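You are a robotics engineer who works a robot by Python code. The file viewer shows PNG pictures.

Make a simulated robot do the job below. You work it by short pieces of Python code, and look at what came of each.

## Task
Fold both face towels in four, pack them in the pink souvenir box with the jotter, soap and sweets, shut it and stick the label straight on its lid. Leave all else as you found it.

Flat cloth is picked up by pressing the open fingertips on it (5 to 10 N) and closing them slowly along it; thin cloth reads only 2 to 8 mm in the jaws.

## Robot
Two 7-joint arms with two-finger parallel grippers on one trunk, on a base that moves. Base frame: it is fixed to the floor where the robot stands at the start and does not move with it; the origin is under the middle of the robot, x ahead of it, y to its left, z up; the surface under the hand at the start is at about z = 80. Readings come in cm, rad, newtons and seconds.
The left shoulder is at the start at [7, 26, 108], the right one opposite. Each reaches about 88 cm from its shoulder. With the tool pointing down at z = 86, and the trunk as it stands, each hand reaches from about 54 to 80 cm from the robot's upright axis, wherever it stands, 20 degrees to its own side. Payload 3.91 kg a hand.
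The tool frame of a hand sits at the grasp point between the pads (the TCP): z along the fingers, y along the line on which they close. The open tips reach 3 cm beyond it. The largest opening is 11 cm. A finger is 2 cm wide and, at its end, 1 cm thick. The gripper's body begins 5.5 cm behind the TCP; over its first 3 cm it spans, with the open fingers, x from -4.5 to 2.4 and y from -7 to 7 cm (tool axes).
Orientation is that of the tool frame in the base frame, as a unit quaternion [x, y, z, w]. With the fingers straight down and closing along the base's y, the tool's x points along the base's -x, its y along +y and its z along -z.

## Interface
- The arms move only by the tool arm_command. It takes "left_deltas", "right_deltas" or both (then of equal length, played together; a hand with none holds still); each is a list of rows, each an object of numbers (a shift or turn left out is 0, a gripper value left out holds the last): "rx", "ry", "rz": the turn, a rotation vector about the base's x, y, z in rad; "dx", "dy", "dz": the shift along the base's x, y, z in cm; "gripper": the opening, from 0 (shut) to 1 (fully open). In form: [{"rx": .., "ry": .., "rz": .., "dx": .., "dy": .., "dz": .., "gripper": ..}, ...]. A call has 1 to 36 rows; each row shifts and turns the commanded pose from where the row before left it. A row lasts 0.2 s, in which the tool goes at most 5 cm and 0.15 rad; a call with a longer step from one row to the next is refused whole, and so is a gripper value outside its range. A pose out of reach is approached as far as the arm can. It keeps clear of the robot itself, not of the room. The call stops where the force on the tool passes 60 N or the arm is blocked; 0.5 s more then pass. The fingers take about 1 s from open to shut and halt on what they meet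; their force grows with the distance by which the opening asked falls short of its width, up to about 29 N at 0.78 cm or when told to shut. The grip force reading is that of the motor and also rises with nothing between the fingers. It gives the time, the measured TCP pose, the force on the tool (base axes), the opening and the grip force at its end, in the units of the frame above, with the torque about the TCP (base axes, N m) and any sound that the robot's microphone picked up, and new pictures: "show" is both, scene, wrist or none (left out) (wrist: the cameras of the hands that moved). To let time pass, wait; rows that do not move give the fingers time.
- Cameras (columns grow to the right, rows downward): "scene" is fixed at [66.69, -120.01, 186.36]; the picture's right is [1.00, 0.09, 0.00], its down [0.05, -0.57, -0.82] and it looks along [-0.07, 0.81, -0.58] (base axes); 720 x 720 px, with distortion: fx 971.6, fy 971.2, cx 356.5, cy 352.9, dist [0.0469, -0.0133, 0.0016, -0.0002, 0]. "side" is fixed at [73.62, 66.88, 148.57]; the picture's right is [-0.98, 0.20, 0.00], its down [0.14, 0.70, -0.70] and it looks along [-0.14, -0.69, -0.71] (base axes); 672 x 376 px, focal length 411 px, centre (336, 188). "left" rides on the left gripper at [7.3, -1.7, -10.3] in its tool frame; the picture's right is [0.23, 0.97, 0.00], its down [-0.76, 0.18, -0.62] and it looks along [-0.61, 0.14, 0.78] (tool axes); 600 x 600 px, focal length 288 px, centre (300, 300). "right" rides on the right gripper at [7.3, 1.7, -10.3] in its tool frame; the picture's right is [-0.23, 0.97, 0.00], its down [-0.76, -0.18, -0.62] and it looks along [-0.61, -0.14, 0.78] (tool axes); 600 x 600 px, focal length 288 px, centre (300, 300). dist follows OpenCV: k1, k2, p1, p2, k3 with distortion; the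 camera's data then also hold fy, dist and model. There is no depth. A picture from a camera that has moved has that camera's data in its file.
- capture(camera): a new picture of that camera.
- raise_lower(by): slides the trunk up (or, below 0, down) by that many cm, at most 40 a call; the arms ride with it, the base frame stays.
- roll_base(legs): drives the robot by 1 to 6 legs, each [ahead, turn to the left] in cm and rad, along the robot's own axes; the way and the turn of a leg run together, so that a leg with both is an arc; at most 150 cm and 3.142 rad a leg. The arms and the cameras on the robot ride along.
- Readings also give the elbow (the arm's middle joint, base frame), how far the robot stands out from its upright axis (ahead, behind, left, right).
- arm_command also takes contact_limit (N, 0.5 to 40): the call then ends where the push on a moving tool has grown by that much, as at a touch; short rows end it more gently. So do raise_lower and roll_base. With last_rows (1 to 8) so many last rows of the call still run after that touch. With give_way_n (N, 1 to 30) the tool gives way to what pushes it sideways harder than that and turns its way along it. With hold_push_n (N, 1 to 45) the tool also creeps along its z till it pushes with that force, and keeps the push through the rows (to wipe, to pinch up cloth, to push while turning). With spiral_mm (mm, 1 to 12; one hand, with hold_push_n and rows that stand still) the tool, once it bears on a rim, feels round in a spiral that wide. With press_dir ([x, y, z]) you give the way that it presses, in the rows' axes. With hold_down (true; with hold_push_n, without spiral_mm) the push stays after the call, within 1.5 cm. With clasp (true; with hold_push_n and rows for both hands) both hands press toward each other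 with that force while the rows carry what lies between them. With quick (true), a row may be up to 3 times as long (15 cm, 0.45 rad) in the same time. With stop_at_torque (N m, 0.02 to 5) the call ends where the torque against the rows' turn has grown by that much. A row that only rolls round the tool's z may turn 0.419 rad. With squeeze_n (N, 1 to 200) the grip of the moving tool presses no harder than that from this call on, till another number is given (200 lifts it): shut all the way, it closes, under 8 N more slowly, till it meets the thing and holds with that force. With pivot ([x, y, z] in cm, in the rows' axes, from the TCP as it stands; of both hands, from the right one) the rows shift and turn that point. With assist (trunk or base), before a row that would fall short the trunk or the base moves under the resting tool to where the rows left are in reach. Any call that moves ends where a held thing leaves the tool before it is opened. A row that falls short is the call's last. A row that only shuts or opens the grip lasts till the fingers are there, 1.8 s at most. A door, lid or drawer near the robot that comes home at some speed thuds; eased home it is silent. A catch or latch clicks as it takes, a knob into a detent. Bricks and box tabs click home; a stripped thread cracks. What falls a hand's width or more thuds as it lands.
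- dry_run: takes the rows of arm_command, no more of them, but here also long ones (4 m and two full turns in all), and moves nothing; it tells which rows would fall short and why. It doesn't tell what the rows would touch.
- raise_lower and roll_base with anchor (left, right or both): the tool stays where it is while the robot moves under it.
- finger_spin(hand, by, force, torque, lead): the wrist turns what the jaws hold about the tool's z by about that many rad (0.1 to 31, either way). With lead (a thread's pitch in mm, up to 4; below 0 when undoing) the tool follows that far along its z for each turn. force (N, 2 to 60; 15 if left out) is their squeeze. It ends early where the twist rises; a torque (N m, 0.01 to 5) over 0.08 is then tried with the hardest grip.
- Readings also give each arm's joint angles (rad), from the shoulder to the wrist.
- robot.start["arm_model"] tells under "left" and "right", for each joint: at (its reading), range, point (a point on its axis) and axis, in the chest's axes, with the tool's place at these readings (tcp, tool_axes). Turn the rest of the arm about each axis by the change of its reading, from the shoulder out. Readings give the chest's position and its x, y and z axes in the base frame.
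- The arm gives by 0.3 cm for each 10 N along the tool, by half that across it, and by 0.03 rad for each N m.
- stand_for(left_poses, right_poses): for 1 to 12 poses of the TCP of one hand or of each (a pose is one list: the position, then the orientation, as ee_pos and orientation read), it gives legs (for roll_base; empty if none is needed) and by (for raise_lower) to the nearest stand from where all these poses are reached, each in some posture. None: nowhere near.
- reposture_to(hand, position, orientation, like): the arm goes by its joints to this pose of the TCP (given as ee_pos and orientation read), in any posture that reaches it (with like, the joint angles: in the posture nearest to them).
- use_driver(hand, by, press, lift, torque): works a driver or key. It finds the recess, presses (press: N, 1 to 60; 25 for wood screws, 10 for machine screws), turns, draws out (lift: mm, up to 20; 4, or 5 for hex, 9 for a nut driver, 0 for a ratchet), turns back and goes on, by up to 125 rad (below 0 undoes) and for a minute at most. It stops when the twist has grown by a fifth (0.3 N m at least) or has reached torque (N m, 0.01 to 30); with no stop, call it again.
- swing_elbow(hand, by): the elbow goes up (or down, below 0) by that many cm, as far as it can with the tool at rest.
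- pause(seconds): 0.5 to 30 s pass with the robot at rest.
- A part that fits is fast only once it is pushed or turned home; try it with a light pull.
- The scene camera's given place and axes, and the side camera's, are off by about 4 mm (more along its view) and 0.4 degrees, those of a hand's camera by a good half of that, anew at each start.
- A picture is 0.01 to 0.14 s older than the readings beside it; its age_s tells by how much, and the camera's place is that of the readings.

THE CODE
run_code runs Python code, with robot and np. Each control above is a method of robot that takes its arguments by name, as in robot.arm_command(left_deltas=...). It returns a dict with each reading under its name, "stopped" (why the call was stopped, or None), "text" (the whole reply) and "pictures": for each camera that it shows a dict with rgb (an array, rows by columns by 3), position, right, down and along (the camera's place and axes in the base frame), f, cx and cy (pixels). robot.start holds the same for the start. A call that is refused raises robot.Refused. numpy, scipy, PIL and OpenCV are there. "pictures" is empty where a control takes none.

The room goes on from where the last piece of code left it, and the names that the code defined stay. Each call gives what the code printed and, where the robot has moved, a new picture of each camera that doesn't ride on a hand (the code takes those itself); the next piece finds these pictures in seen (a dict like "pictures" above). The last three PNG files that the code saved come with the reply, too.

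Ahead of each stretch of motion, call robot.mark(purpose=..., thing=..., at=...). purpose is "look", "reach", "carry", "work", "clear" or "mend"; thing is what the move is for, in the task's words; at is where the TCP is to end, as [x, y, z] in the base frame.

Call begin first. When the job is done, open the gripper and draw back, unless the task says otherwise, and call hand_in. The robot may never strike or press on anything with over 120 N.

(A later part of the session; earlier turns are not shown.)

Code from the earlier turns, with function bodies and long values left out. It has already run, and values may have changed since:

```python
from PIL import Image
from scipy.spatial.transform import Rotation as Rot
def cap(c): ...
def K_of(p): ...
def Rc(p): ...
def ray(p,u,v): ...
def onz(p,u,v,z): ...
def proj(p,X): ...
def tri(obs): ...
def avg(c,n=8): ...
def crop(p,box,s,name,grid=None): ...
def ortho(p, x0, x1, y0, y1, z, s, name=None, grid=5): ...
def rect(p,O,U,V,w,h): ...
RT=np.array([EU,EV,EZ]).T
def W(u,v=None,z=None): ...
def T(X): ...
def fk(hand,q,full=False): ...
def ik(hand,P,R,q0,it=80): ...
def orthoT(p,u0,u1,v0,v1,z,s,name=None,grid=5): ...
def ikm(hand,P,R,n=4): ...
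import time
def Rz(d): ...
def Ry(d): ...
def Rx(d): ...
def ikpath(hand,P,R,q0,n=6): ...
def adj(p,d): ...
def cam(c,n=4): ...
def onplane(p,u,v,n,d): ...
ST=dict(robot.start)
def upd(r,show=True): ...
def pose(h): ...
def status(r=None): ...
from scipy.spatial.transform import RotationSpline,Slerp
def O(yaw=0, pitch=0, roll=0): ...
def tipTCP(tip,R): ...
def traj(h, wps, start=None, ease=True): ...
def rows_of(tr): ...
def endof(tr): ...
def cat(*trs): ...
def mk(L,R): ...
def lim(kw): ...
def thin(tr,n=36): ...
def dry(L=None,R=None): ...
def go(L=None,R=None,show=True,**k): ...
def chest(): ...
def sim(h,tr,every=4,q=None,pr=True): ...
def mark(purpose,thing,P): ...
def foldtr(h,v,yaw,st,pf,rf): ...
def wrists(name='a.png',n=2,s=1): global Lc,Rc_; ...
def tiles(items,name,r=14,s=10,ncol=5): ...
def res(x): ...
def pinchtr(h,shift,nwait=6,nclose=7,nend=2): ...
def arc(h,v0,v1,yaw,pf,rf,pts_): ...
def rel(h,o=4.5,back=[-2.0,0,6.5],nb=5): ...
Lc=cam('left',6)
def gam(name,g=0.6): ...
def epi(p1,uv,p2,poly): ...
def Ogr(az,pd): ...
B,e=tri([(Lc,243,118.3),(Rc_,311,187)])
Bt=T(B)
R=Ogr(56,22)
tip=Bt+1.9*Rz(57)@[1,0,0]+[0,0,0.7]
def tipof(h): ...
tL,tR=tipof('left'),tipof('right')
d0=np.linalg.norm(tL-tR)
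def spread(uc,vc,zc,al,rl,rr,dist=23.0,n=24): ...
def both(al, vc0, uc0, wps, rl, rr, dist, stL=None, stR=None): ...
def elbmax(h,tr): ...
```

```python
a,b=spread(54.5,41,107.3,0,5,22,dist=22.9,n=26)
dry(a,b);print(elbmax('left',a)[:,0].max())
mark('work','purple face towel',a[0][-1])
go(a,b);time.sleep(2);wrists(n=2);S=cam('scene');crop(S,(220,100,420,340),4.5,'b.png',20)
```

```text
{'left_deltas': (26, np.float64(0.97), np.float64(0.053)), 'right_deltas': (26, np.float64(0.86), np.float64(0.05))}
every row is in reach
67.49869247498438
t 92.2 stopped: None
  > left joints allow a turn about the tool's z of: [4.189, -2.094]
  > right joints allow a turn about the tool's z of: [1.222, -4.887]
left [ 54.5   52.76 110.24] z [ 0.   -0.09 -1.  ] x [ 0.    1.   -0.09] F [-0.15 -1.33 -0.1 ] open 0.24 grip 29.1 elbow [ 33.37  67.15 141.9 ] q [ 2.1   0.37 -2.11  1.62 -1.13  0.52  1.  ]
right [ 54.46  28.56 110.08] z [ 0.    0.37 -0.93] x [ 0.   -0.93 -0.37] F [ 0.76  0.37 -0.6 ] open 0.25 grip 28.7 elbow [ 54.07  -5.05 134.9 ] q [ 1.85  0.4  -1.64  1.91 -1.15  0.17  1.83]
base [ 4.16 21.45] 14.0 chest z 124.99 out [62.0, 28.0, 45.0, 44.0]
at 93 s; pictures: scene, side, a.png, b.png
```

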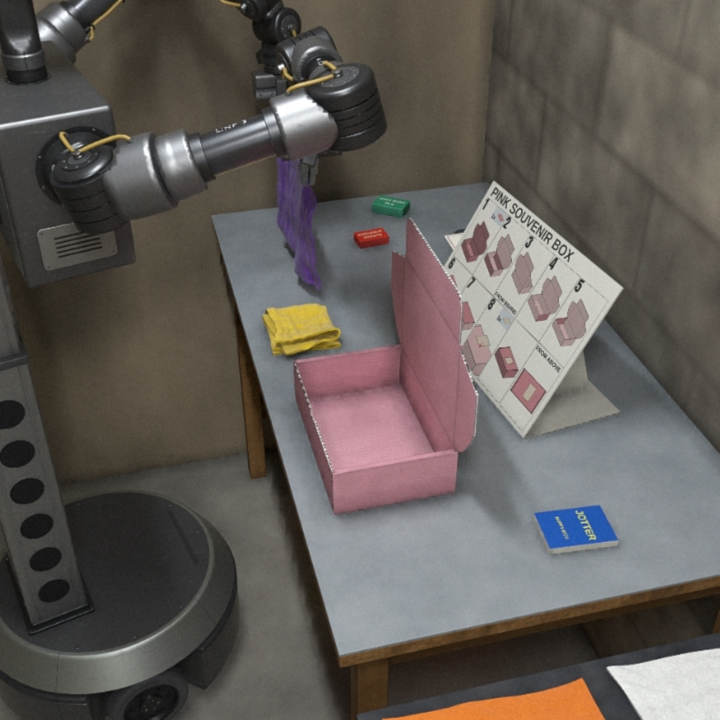

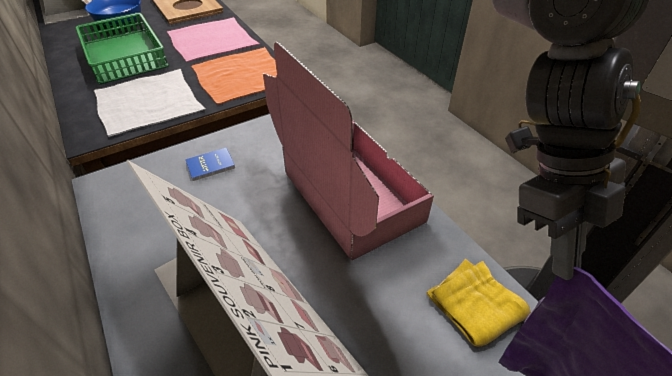

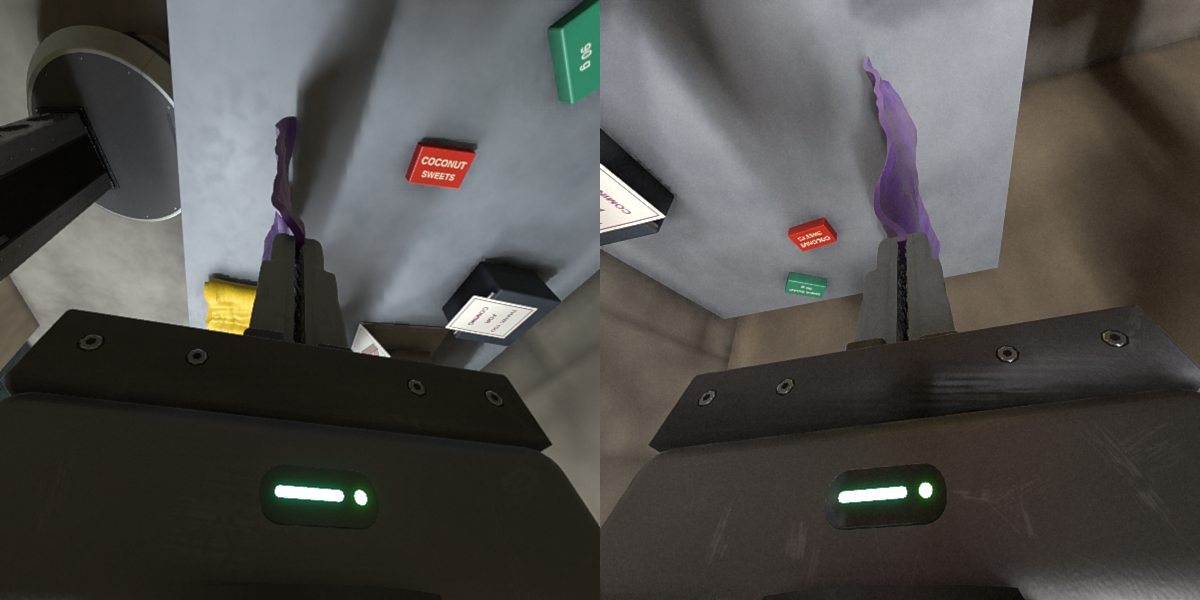

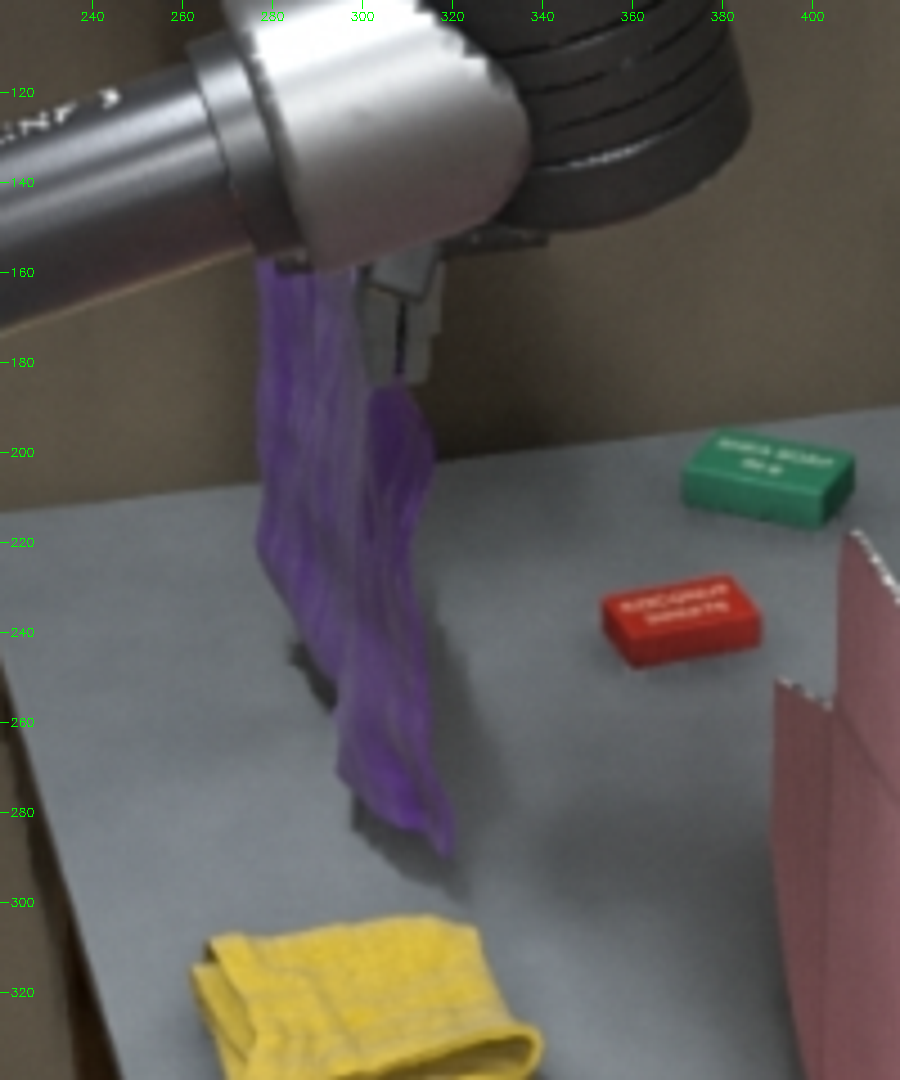

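```python
wrists(n=3);S=cam('scene',4);D=cam('side')
crop(Rc_,(240,40,360,270),5,'a.png',20);gam('a.png')
crop(Lc,(240,90,330,270),6,'b.png',20);gam('b.png')
X,e=tri([(S,319.7,289.5),(Rc_,266.5,55.5),(D,499.5,363)]);print(T(X),e)
for z in[81,82,83,84]: print(z,T(onz(S,277,222,z)),T(onz(S,295,271,z)),T(onz(Lc,296,118,z)),T(onz(Lc,277,122,z)))
```

```text
[56.2  29.69 82.9 ] [array([-0.6,  0.5]), array([-0.4,  2.9]), array([-0.9, -0.8])]
81 [53.83 64.35 81.  ] [53.51 41.5  81.  ] [53.96 53.2  81.  ] [51.87 52.31 81.  ]
82 [53.54 62.46 82.  ] [53.22 39.82 82.  ] [53.93 53.4  82.  ] [51.9  52.53 82.  ]
83 [53.24 60.56 83.  ] [52.93 38.15 83.  ] [53.91 53.6  83.  ] [51.93 52.75 83.  ]
84 [52.95 58.67 84.  ] [52.64 36.47 84.  ] [53.89 53.8  84.  ] [51.96 52.98 84.  ]
at 93 s; pictures: a.png, b.png
```

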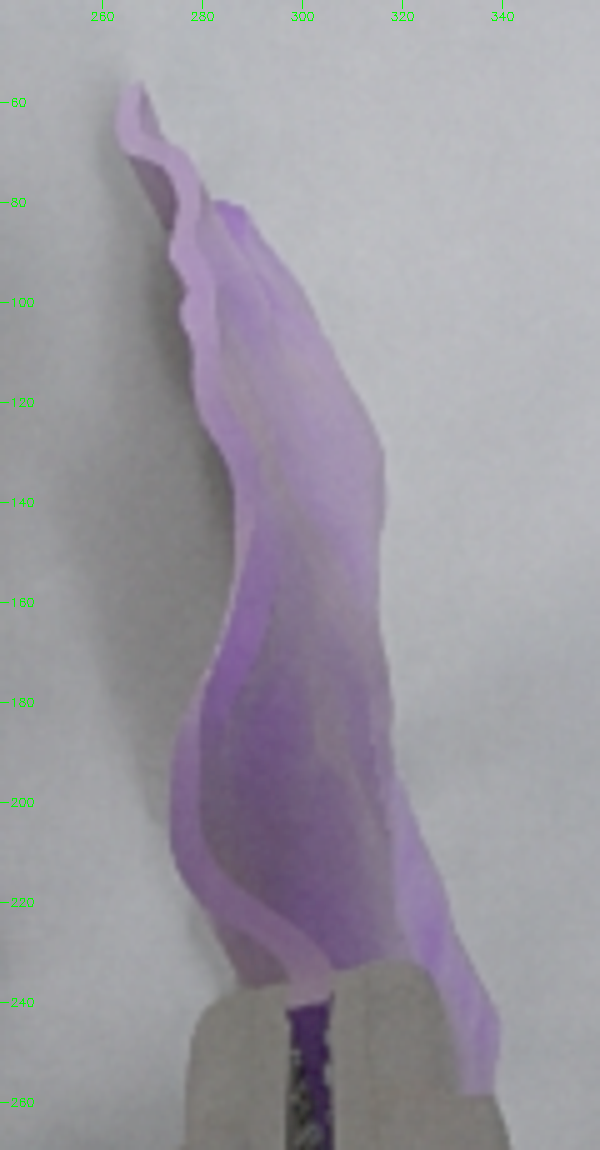

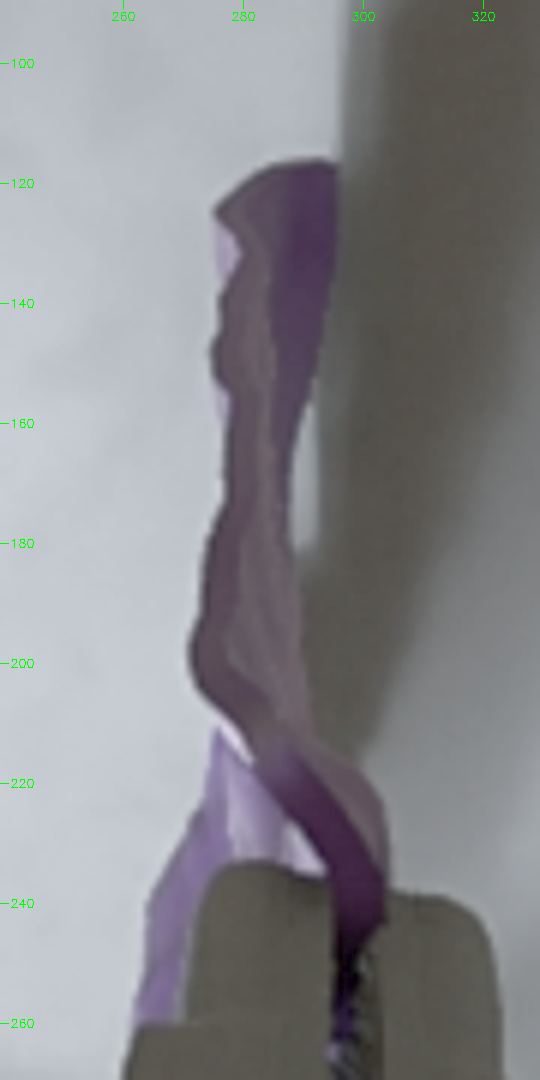

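```python
c,d=both(0,40.5,52,[(5,0,105.4,0),(4,3.0,104,0),(4,6.3,100.4,0),(8,12.3,93.3,6)],1,22,22.9)
dry(c,d);print(elbmax('left',c)[:,0].max())
mark('work','purple face towel',c[0][-1])
go(c,d);wrists(n=2);S=cam('scene');crop(S,(240,170,420,340),5,'b.png',20)
Image.fromarray(np.hstack([orthoT(Lc,44,74,22,58,80.4,19,grid=2),orthoT(Rc_,44,74,22,58,80.4,19,grid=2)])).save('c.png')
```

```text
{'left_deltas': (21, np.float64(1.51), np.float64(0.018)), 'right_deltas': (21, np.float64(1.51), np.float64(0.016))}
every row is in reach
67.17634261174597
t 97.7 stopped: None
  > left joints allow a turn about the tool's z of: [4.014, -2.443]
  > right joints allow a turn about the tool's z of: [1.745, -4.712]
left [63.96 52.01 96.32] z [ 0.1  -0.01 -0.99] x [-0.01  1.   -0.01] F [-0.27 -1.39  0.  ] open 0.24 grip 29.0 elbow [ 40.27  61.13 131.  ] q [ 1.78  0.17 -2.18  1.2  -1.01  0.32  0.86]
right [64.   27.91 96.11] z [ 0.1   0.38 -0.92] x [-0.   -0.93 -0.38] F [ 0.55  0.66 -0.5 ] open 0.25 grip 28.8 elbow [ 55.41  -4.25 125.5 ] q [ 1.6   0.38 -1.79  1.58 -0.96 -0.02  1.46]
base [ 4.16 21.45] 14.0 chest z 124.99 out [71.0, 28.0, 38.0, 45.0]
at 98 s; pictures: scene, side, a.png, b.png, c.png
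```

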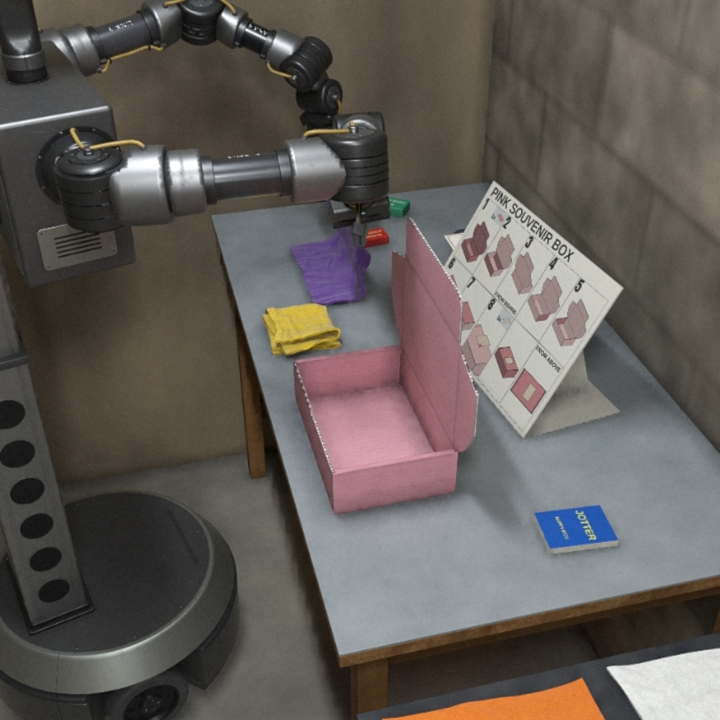

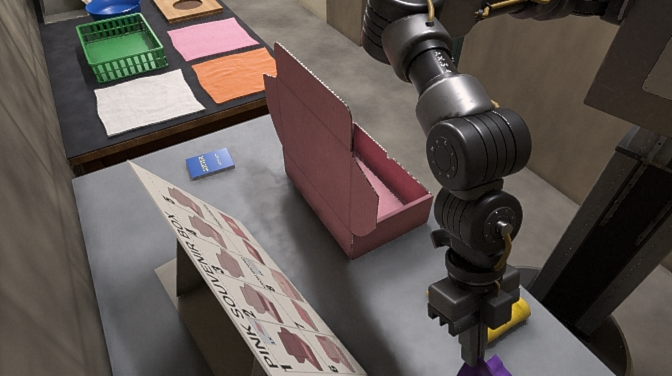

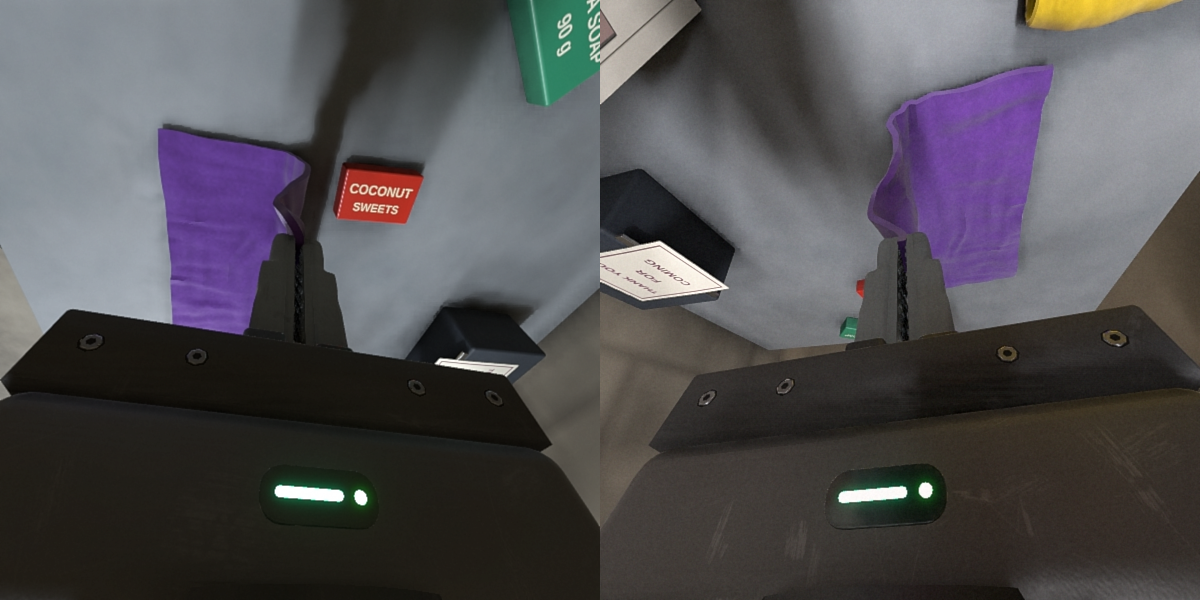

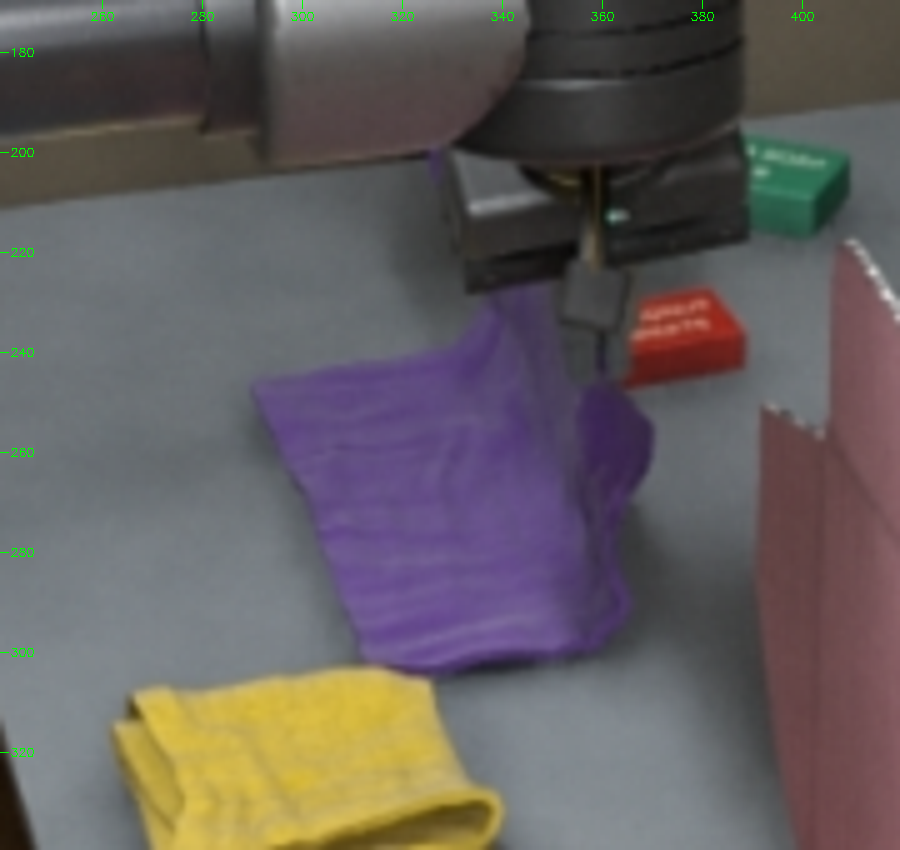

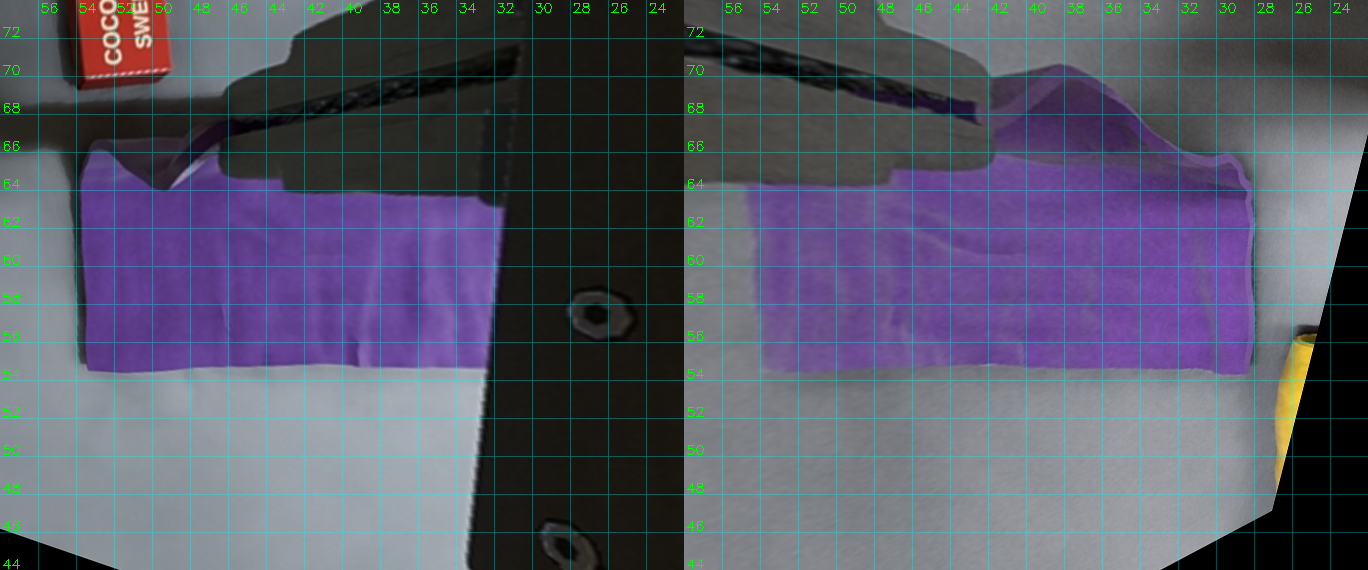

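```python
c,d=both(0,40.05,56.4,[(3,7.4,91.6,8),(4,4.1,89.1,11),(4,1.3,85.6,14),(5,0,82.5,16)],1,22,22.9)
dry(c,d);print(elbmax('left',c)[:,0].max())
mark('work','purple face towel',c[0][-1])
go(c,d);wrists(n=2)
Image.fromarray(np.hstack([orthoT(Lc,48,74,24,58,81,20,grid=2),orthoT(Rc_,48,74,24,58,81,20,grid=2)])).save('c.png')
```

```text
{'left_deltas': (16, np.float64(1.26), np.float64(0.014)), 'right_deltas': (16, np.float64(1.26), np.float64(0.016))}
every row is in reach
67.90456237124681
t 101.7 stopped: None
  > left joints allow a turn about the tool's z of: [4.189, -2.269]
  > right joints allow a turn about the tool's z of: [1.571, -4.887]
left [55.56 51.48 85.38] z [ 0.27 -0.02 -0.96] x [ 0.    1.   -0.02] F [-0.02 -1.26  0.4 ] open 0.24 grip 29.2 elbow [ 37.65  67.87 124.5 ] q [ 1.61  0.36 -2.19  1.66 -0.81 -0.24  1.02]
right [55.51 27.48 85.13] z [ 0.27  0.36 -0.89] x [-0.   -0.93 -0.37] F [ 0.58  0.43 -0.5 ] open 0.25 grip 28.4 elbow [ 54.69  -3.58 117.6 ] q [ 1.4   0.36 -1.92  1.84 -0.83 -0.58  1.6 ]
base [ 4.16 21.45] 14.0 chest z 125.02 out [61.0, 28.0, 45.0, 44.0]
at 102 s; pictures: scene, side, a.png, c.png
```

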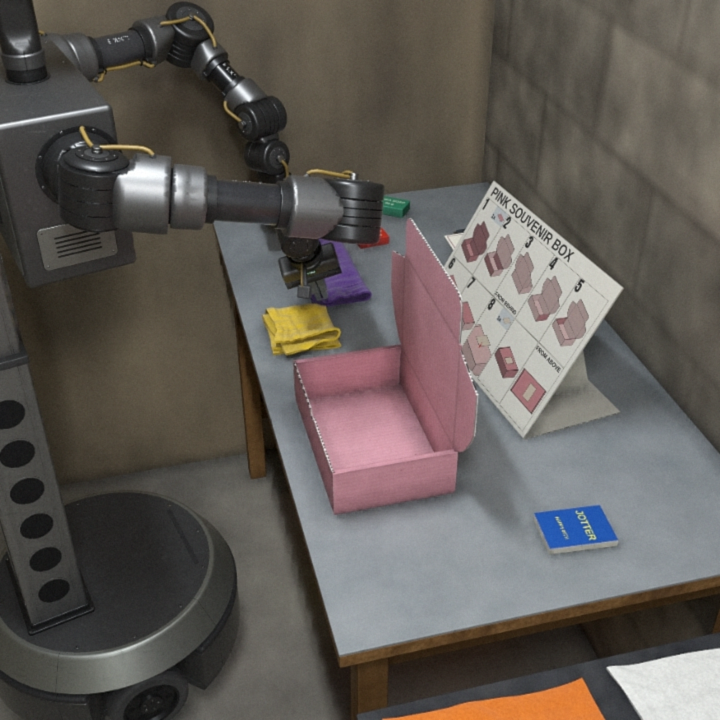

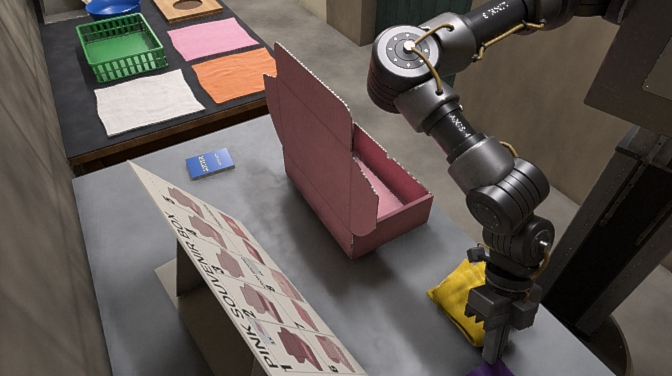

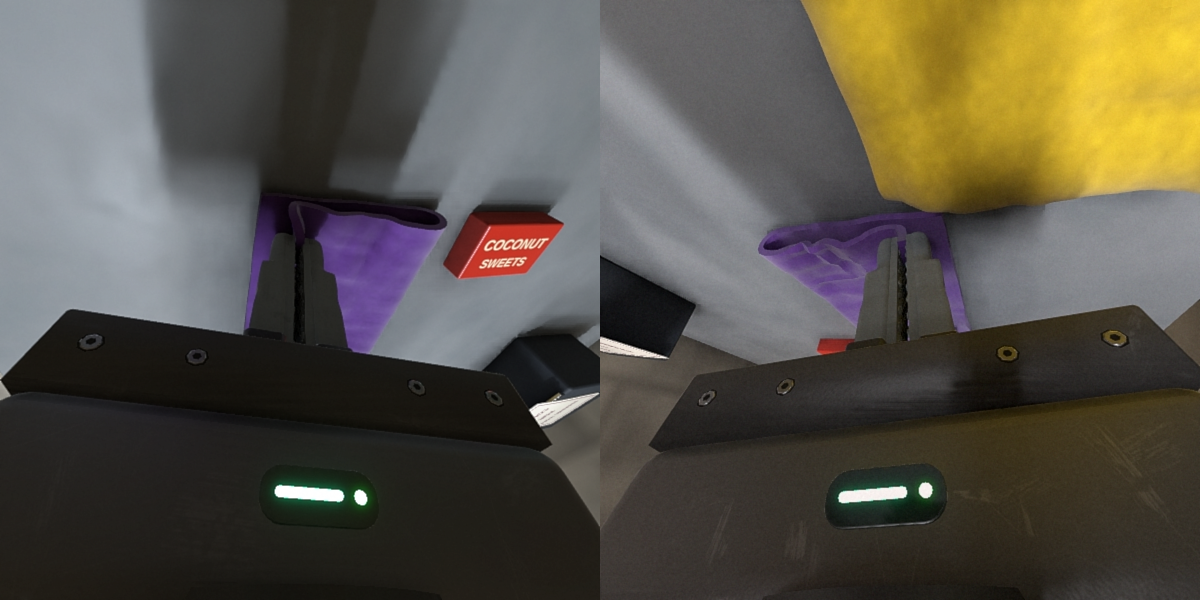

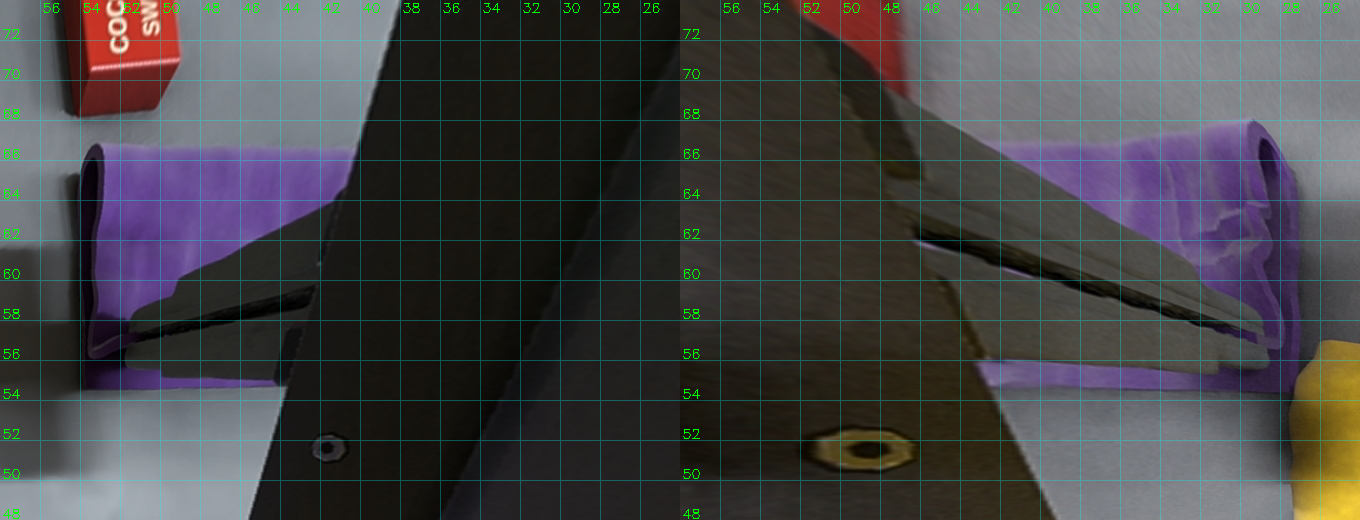

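```python
def rel2(h,o,d,n=6,R=None):
    P,R0=pose(h);o0=ST[h+'_opening']
    return traj(h,[(3,P+[-0.3,0,0.4],None,o),(n,P+np.asarray(d,float),R,None)],start=(P,R0,o0))
Lt=rel2('left',3.6,[1.5,-1,9],R=O(-90,4,0));Rt=rel2('right',3.6,[-1.5,-4,9],R=O(90,10,18))
dry(Lt,Rt)
mark('clear','purple face towel',Lt[0][-1])
go(Lt,Rt);wrists(n=3)
Image.fromarray(np.hstack([orthoT(Lc,48,74,24,58,80.8,20,grid=2),orthoT(Rc_,48,74,24,58,80.8,20,grid=2)])).save('c.png')
```

```text
{'left_deltas': (9, np.float64(2.1), np.float64(0.042)), 'right_deltas': (9, np.float64(2.27), np.float64(0.025))}
every row is in reach
t 104.4 stopped: None
  > left joints allow a turn about the tool's z of: [4.189, -2.094]
  > right joints allow a turn about the tool's z of: [1.222, -4.887]
left [57.04 50.49 94.39] z [ 0.07  0.   -1.  ] x [-0.01  1.    0.  ] F [-0.22  0.29 -0.2 ] open 3.65 grip 0.0 elbow [ 38.89  64.47 131.2 ] q [ 1.78  0.26 -2.13  1.54 -1.03  0.15  1.04]
right [54.04 23.46 94.19] z [ 0.18  0.31 -0.94] x [ 0.   -0.95 -0.31] F [ 0.56 -0.83 -0.3 ] open 3.56 grip 0.0 elbow [ 55.25  -6.53 125.6 ] q [ 1.61  0.44 -1.86  2.05 -1.04 -0.34  1.8 ]
base [ 4.16 21.45] 14.0 chest z 125.08 out [64.0, 28.0, 41.0, 46.0]
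at 104 s; pictures: scene, side, a.png, c.png
```

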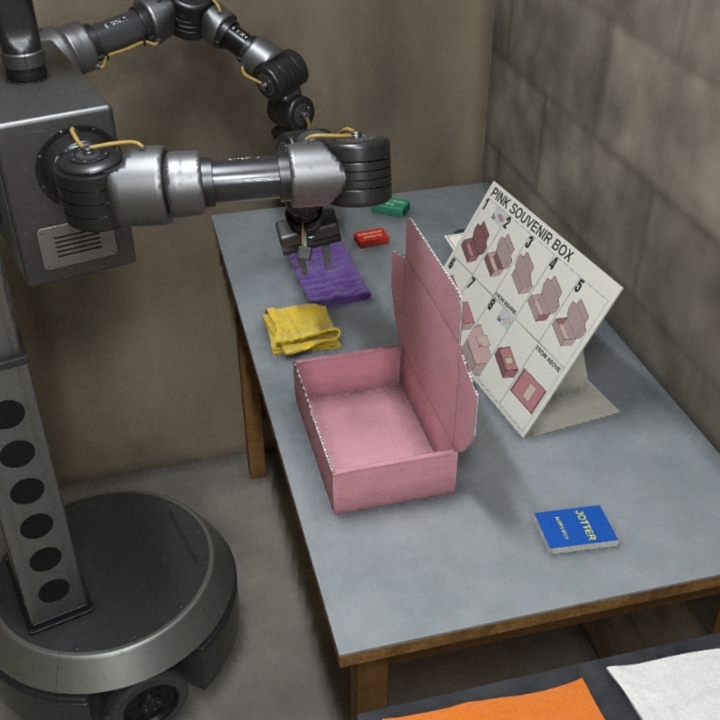

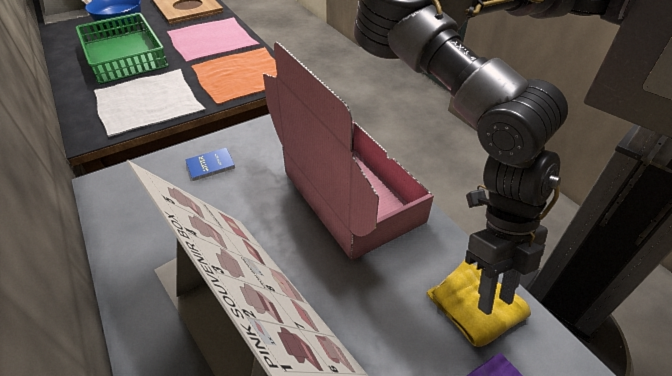

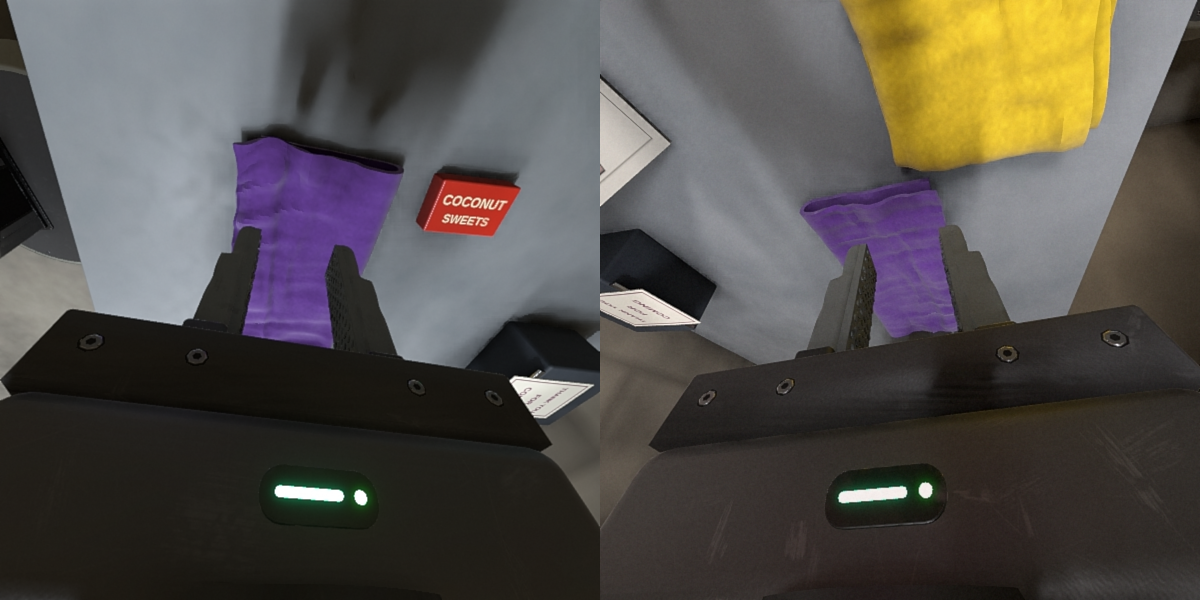

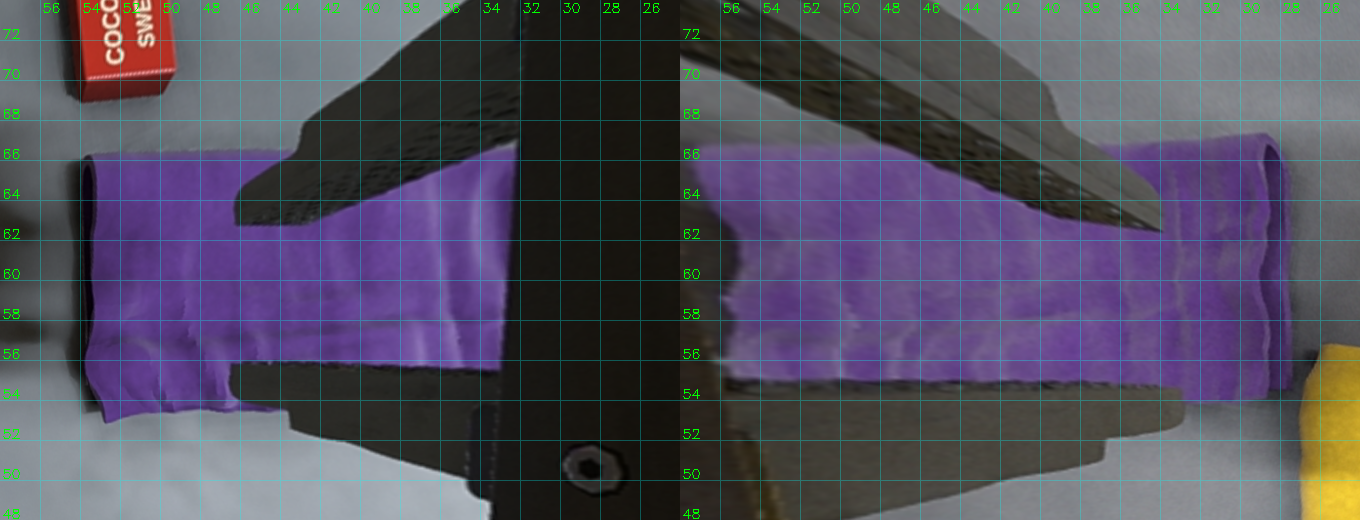

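```python
Rg=O(-180,0,-7)
Lt=traj('left',[(12,tipTCP([60.2,51.9,82.6],Rg),Rg,4.2)])
Rt=traj('right',[(12,[49,11,97],O(165,0,8),5)])
R13=O(-180,0,-13)
w=[(2,tipTCP([60.2,51.9,80.4],Rg),None,None),(2,tipTCP([60.2,50.2,80.5],R13),R13,None)]
for n,v,z,f in [(3,48.8,84.6,0),(3,45.5,88,.3),(3,41,88.8,.6),(3,36.3,87,.85),(4,33,84,1)]:
    R=O(-180,0,32*f);w.append((n,tipTCP([60.2,v,z],R),R,None))
Lf=traj('left',w,start=endof(Lt));Rf=traj('right',[(20,None,None,None)],start=endof(Rt))
dry(cat(Lt,Lf),cat(Rt,Rf));print(elbmax('left',cat(Lt,Lf))[::2,0].round(0))
```

```text
{'left_deltas': (32, np.float64(1.98), np.float64(0.163)), 'right_deltas': (32, np.float64(1.7), np.float64(0.139))}
left hand would fall short: row 27, 28, 29, 30, 31, 32 (row 27: joint 2, 5 at its end (1 is at the shoulder); short by 1.1 cm and 0.035 rad; no clear posture reaches the last pose from here; it does with the tool turned by [-0.489, -0.175, 0.0] rad about the base axes; with assist the robot looks for a place from which the rows are in reach)
[64. 64. 64. 64. 63. 61. 61. 60. 61. 58. 54. 50. 45. 42. 42. 42. 42.]
at 104 s; pictures: scene, side
```

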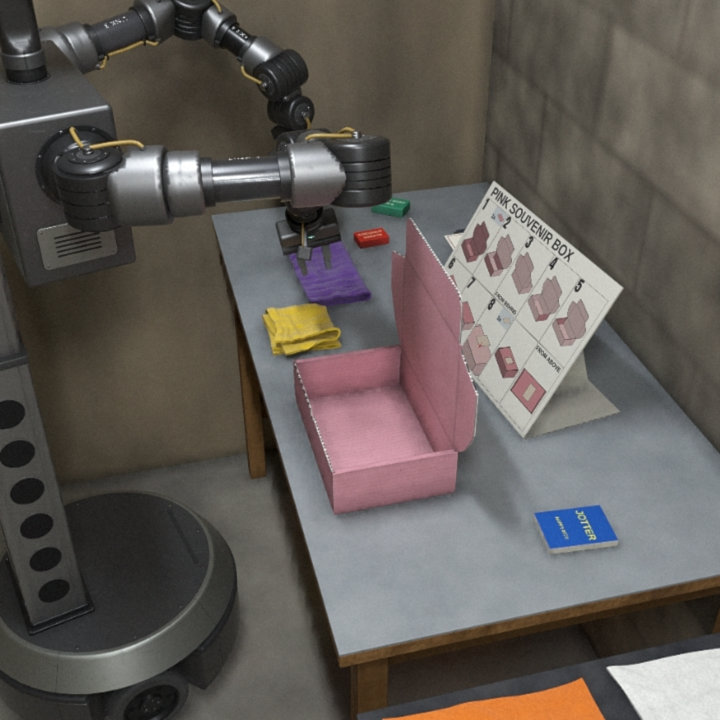

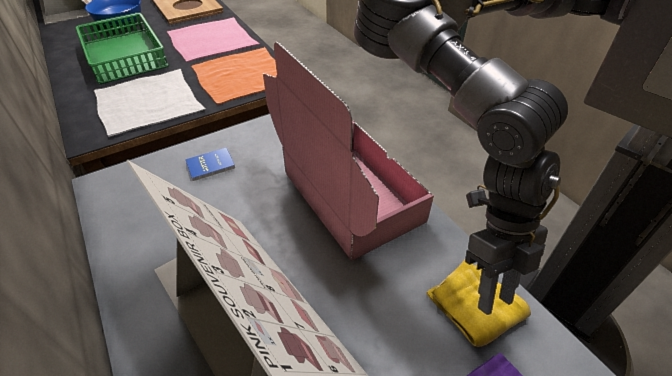

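```python
def chest_at(u,v,hd,z):
    return W([u,v,z]),Rz(hd+19.3)
def reach(h,poses,base,q=None,n=4):
    c,A=chest_at(*base);q=np.array(ST[h+'_joint angles']) if q is None else q;out=[]
    for P,R in poses:
        q,e=ikpath(h,A.T@(W(P)-c),A.T@RT@R,q,n);pw=T(fk(h,q,True)[2]@A.T+c);out.append((e,pw[3],q.copy()))
    return out
def tp(tip,R): return (tipTCP(tip,R),R)
RP=[tp([58,35,92],O(150)),tp([60.2,51.9,80.4],O(180,0,-7)),tp([60.2,50.2,80.5],O(180,0,-13)),tp([60.2,33,84],O(180,0,35)),tp([60.2,39,80.5],O(180,0,-10)),tp([55,25,98],O(120)),tp([53,8,102],O(60,8)),tp([55,-4,93],O(0,10)),tp([55.3,-14.5,82.5],O(0,8,25)),tp([53,8,98],O(90,8)),tp([50,24.5,80.5],O(180,0,-10)),tp([65,40,92],O(180,10)),tp([72.7,52,80.7],O(185,20))]
LP=[tp([70,56,95],O(-90,10)),tp([81,65.5,80.8],O(-40,25))]
for base in[(10,23,22,125),(12,23.5,25,125),(12,23.5,25,120),(14,24,25,120),(14,24,22,120),(16,24.5,22,120),(14,24,30,120),(18,25,20,120)]:
    o=reach('right',RP,base);o2=reach('left',LP,base)
    print(base,''.join('.' if e<5e-3 else 'X' for e,_,_ in o),[round(e,2) for e,_,_ in o if e>5e-3],'L',[(round(e,2),round(p[1],1)) for e,p,_ in o2])
```

```text
(10, 23, 22, 125) .XX...XX.X..X [np.float64(0.31), np.float64(0.25), np.float64(0.13), np.float64(0.08), np.float64(0.12), np.float64(0.12)] L [(np.float64(0.0), np.float64(61.7)), (np.float64(0.1), np.float64(59.6))]
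(12, 23.5, 25, 125) .XX...XX.X..X [np.float64(0.06), np.float64(0.09), np.float64(0.23), np.float64(0.14), np.float64(0.21), np.float64(0.04)] L [(np.float64(0.0), np.float64(62.5)), (np.float64(0.07), np.float64(60.5))]
(12, 23.5, 25, 120) .XX...XX.XXXX [np.float64(0.04), np.float64(0.07), np.float64(0.22), np.float64(0.18), np.float64(0.22), np.float64(0.49), np.float64(0.53), np.float64(1.0)] L [(np.float64(0.0), np.float64(62.4)), (np.float64(0.03), np.float64(60.1))]
(14, 24, 25, 120) .XX...XX.XXXX [np.float64(0.01), np.float64(0.05), np.float64(0.28), np.float64(0.23), np.float64(0.28), np.float64(0.5), np.float64(0.52), np.float64(0.99)] L [(np.float64(0.0), np.float64(64.5)), (np.float64(0.0), np.float64(60.1))]
(14, 24, 22, 120) .XX...XX.XXXX [np.float64(0.06), np.float64(0.1), np.float64(0.24), np.float64(0.21), np.float64(0.25), np.float64(0.54), np.float64(0.59), np.float64(1.06)] L [(np.float64(0.0), np.float64(65.8)), (np.float64(0.0), np.float64(64.4))]
(16, 24.5, 22, 120) .XX...XX.XXXX [np.float64(0.04), np.float64(0.08), np.float64(0.3), np.float64(0.26), np.float64(0.31), np.float64(0.55), np.float64(0.58), np.float64(1.05)] L [(np.float64(0.0), np.float64(67.6)), (np.float64(0.0), np.float64(68.1))]
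(14, 24, 30, 120) ......XX.XXXX [np.float64(0.34), np.float64(0.31), np.float64(0.34), np.float64(0.44), np.float64(0.42), np.float64(0.88)] L [(np.float64(0.0), np.float64(62.1)), (np.float64(0.05), np.float64(59.0))]
(18, 25, 20, 120) .XX...XX.XXXX [np.float64(0.06), np.float64(0.1), np.float64(0.33), np.float64(0.29), np.float64(0.34), np.float64(0.59), np.float64(0.64), np.float64(1.08)] L [(np.float64(0.0), np.float64(69.8)), (np.float64(0.0), np.float64(71.8))]
at 104 s; pictures: none, as the robot has not moved
```

```python
LP=[tp([59,51,88],O(-135)),tp([60.2,51.9,80.4],O(-180,0,-7)),tp([60.2,50.2,80.5],O(-180,0,-13)),tp([60.2,45,88],O(-180,0,5)),tp([60.2,33,84],O(-180,5,25)),tp([60.2,29,85],O(-180,5,15))]
RP=[tp([50,15,92],O(150)),tp([50,24.5,80.5],O(180,0,-10)),tp([52,15,98],O(120)),tp([53,8,102],O(60,8)),tp([55,-4,93],O(0,10)),tp([55.3,-14.5,82.5],O(0,8,25))]
for hd in[6,2,-2,-6]:
  for z in[125,117]:
    base=(4.16,21.45,hd,z)
    o=reach('right',RP,base);o2=reach('left',LP,base)
    print(base,'R',[round(float(e),2) for e,_,_ in o],'L',[(round(float(e),2),round(float(p[1]),1)) for e,p,_ in o2],o2[2][2])
```

```text
(4.16, 21.45, 6, 125) R [0.0, 0.0, 0.0, 0.0, 0.0, 0.0] L [(0.0, 62.8), (0.0, 62.4), (0.0, 63.6), (0.0, 54.1), (0.05, 36.4), (0.0, 36.4)] [ 1.65  0.37 -2.47  1.35 -0.53  0.37 -0.57]
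(4.16, 21.45, 6, 117) R [0.0, 0.0, 0.0, 0.0, 0.02, 0.0] L [(0.0, 63.5), (0.0, 64.1), (0.0, 65.4), (0.0, 55.1), (0.0, 36.0), (0.0, 38.1)] [ 1.81  0.43 -2.4   1.47 -0.66  0.4  -0.55]
(4.16, 21.45, 2, 125) R [0.0, 0.0, 0.0, 0.0, 0.0, 0.0] L [(0.0, 63.8), (0.0, 63.5), (0.0, 64.7), (0.0, 55.2), (0.0, 35.1), (0.0, 37.2)] [ 1.66  0.48 -2.46  1.43 -0.54  0.31 -0.57]
(4.16, 21.45, 2, 117) R [0.0, 0.0, 0.0, 0.0, 0.0, 0.0] L [(0.0, 64.6), (0.0, 65.3), (0.0, 66.6), (0.0, 56.4), (0.0, 36.3), (0.0, 38.5)] [ 1.82  0.54 -2.4   1.55 -0.68  0.35 -0.55]
(4.16, 21.45, -2, 125) R [0.0, 0.0, 0.0, 0.0, 0.0, 0.0] L [(0.0, 64.7), (0.0, 64.5), (0.0, 65.7), (0.0, 56.2), (0.0, 35.7), (0.0, 37.9)] [ 1.67  0.6  -2.46  1.51 -0.56  0.26 -0.57]
(4.16, 21.45, -2, 117) R [0.0, 0.0, 0.0, 0.0, 0.0, 0.0] L [(0.0, 65.6), (0.0, 66.4), (0.0, 67.6), (0.0, 57.5), (0.0, 37.1), (0.0, 39.2)] [ 1.84  0.66 -2.4   1.63 -0.7   0.3  -0.55]
(4.16, 21.45, -6, 125) R [0.0, 0.02, 0.0, 0.0, 0.0, 0.0] L [(0.0, 65.4), (0.0, 65.4), (0.0, 66.6), (0.0, 57.1), (0.0, 36.2), (0.0, 38.4)] [ 1.69  0.71 -2.46  1.58 -0.57  0.21 -0.58]
(4.16, 21.45, -6, 117) R [0.0, 0.0, 0.0, 0.0, 0.0, 0.0] L [(0.0, 66.5), (0.0, 67.4), (0.0, 68.6), (0.0, 58.5), (0.0, 37.7), (0.0, 39.8)] [ 1.86  0.78 -2.4   1.7  -0.73  0.25 -0.55]
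at 104 s; pictures: none, as the robot has not moved
```

```python
mark('reach','purple face towel',[60.2,52.2,83.4])
upd(robot.roll_base(legs=[[0,-0.25]],anchor='left'))
Rg=O(-180,0,-7)
Lt=traj('left',[(8,[60.2,51.3,90],O(-145,0,-3),4.2),(6,tipTCP([60.2,51.9,82.4],Rg),Rg,4.2)])
Rt=traj('right',[(14,[48,9,97],O(165,0,8),5)])
dry(Lt,Rt);print(elbmax('left',Lt)[:,0].round(0))
```

```text
t 107.2 stopped: None
left [57.   50.74 94.34] z [ 0.07 -0.   -1.  ] x [-0.01  1.   -0.  ] F [-0.09  0.03 -0.2 ] open 3.65 grip 0.1 elbow [ 42.93  67.82 131.6 ] q [ 1.83  0.63 -2.18  1.83 -1.05  0.02  1.17]
right [52.96 11.32 94.11] z [ 0.24  0.25 -0.94] x [-0.23 -0.92 -0.31] F [-0.08 -1.14 -0.3 ] open 3.56 grip 0.2 elbow [ 46.82 -18.2  125.3 ] q [ 1.6   0.45 -1.85  2.05 -1.05 -0.35  1.8 ]
base [ 4.58 21.47] -0.2 chest z 125.04 out [58.0, 28.0, 54.0, 46.0]
{'left_deltas': (14, np.float64(1.05), np.float64(0.141)), 'right_deltas': (14, np.float64(0.66), np.float64(0.141))}
every row is in reach
[68. 68. 68. 67. 67. 67. 66. 66. 65. 65. 65. 65. 65. 65. 65.]
at 107 s; pictures: scene, side
```

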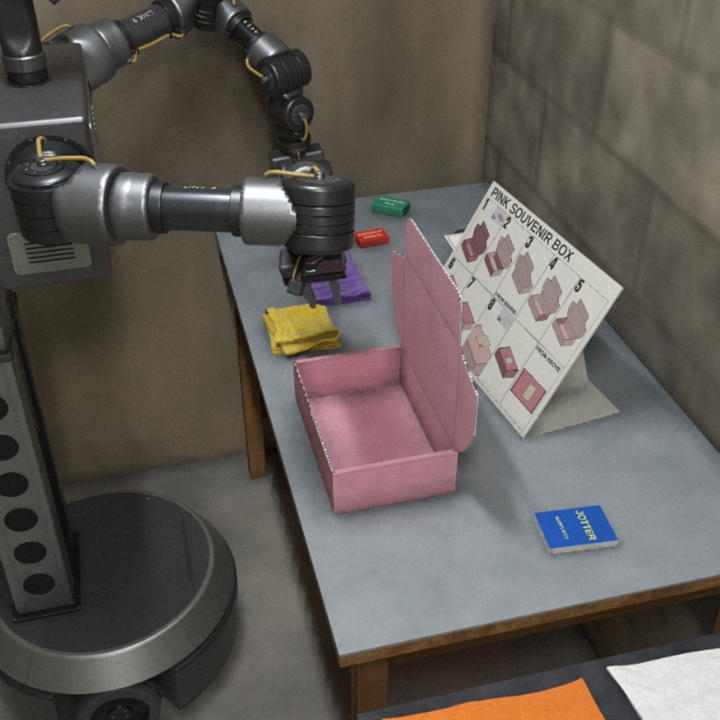

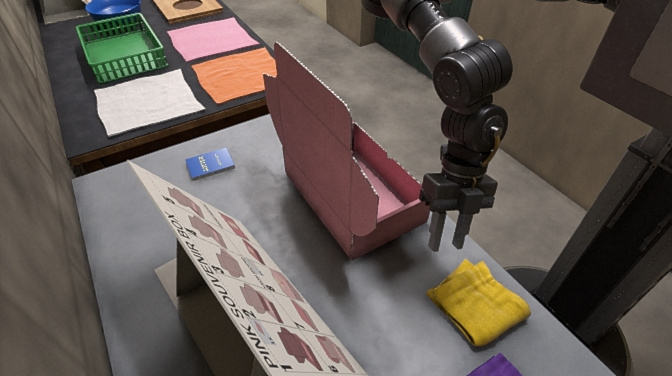

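```python
go(Lt,Rt);wrists(n=3)
orthoT(Lc,50,72,40,60,80.8,40,'b.png',grid=1)
```

```text
t 110.8 stopped: None
  > left joints allow a turn about the tool's z of: [2.443, -3.84]
  > right joints allow a turn about the tool's z of: [2.618, -3.316]
left [60.18 52.24 85.42] z [ 0.   -0.12 -0.99] x [1. 0. 0.] F [ 0.19  0.25 -0.2 ] open 4.25 grip 0.1 elbow [ 44.12  66.98 125.1 ] q [ 1.63  0.6  -2.23  1.5  -0.85  0.16 -0.64]
right [48.01  8.99 96.97] z [ 0.    0.14 -0.99] x [ 0.97 -0.26 -0.04] F [ 0.09 -0.35 -0.1 ] open 4.86 grip 0.0 elbow [ 46.8  -17.03 130.6 ] q [ 1.76  0.41 -1.91  2.1  -1.12  0.    0.36]
base [ 4.58 21.47] -0.2 chest z 125.05 out [66.0, 28.0, 54.0, 46.0]
at 111 s; pictures: scene, side, a.png, b.png
```

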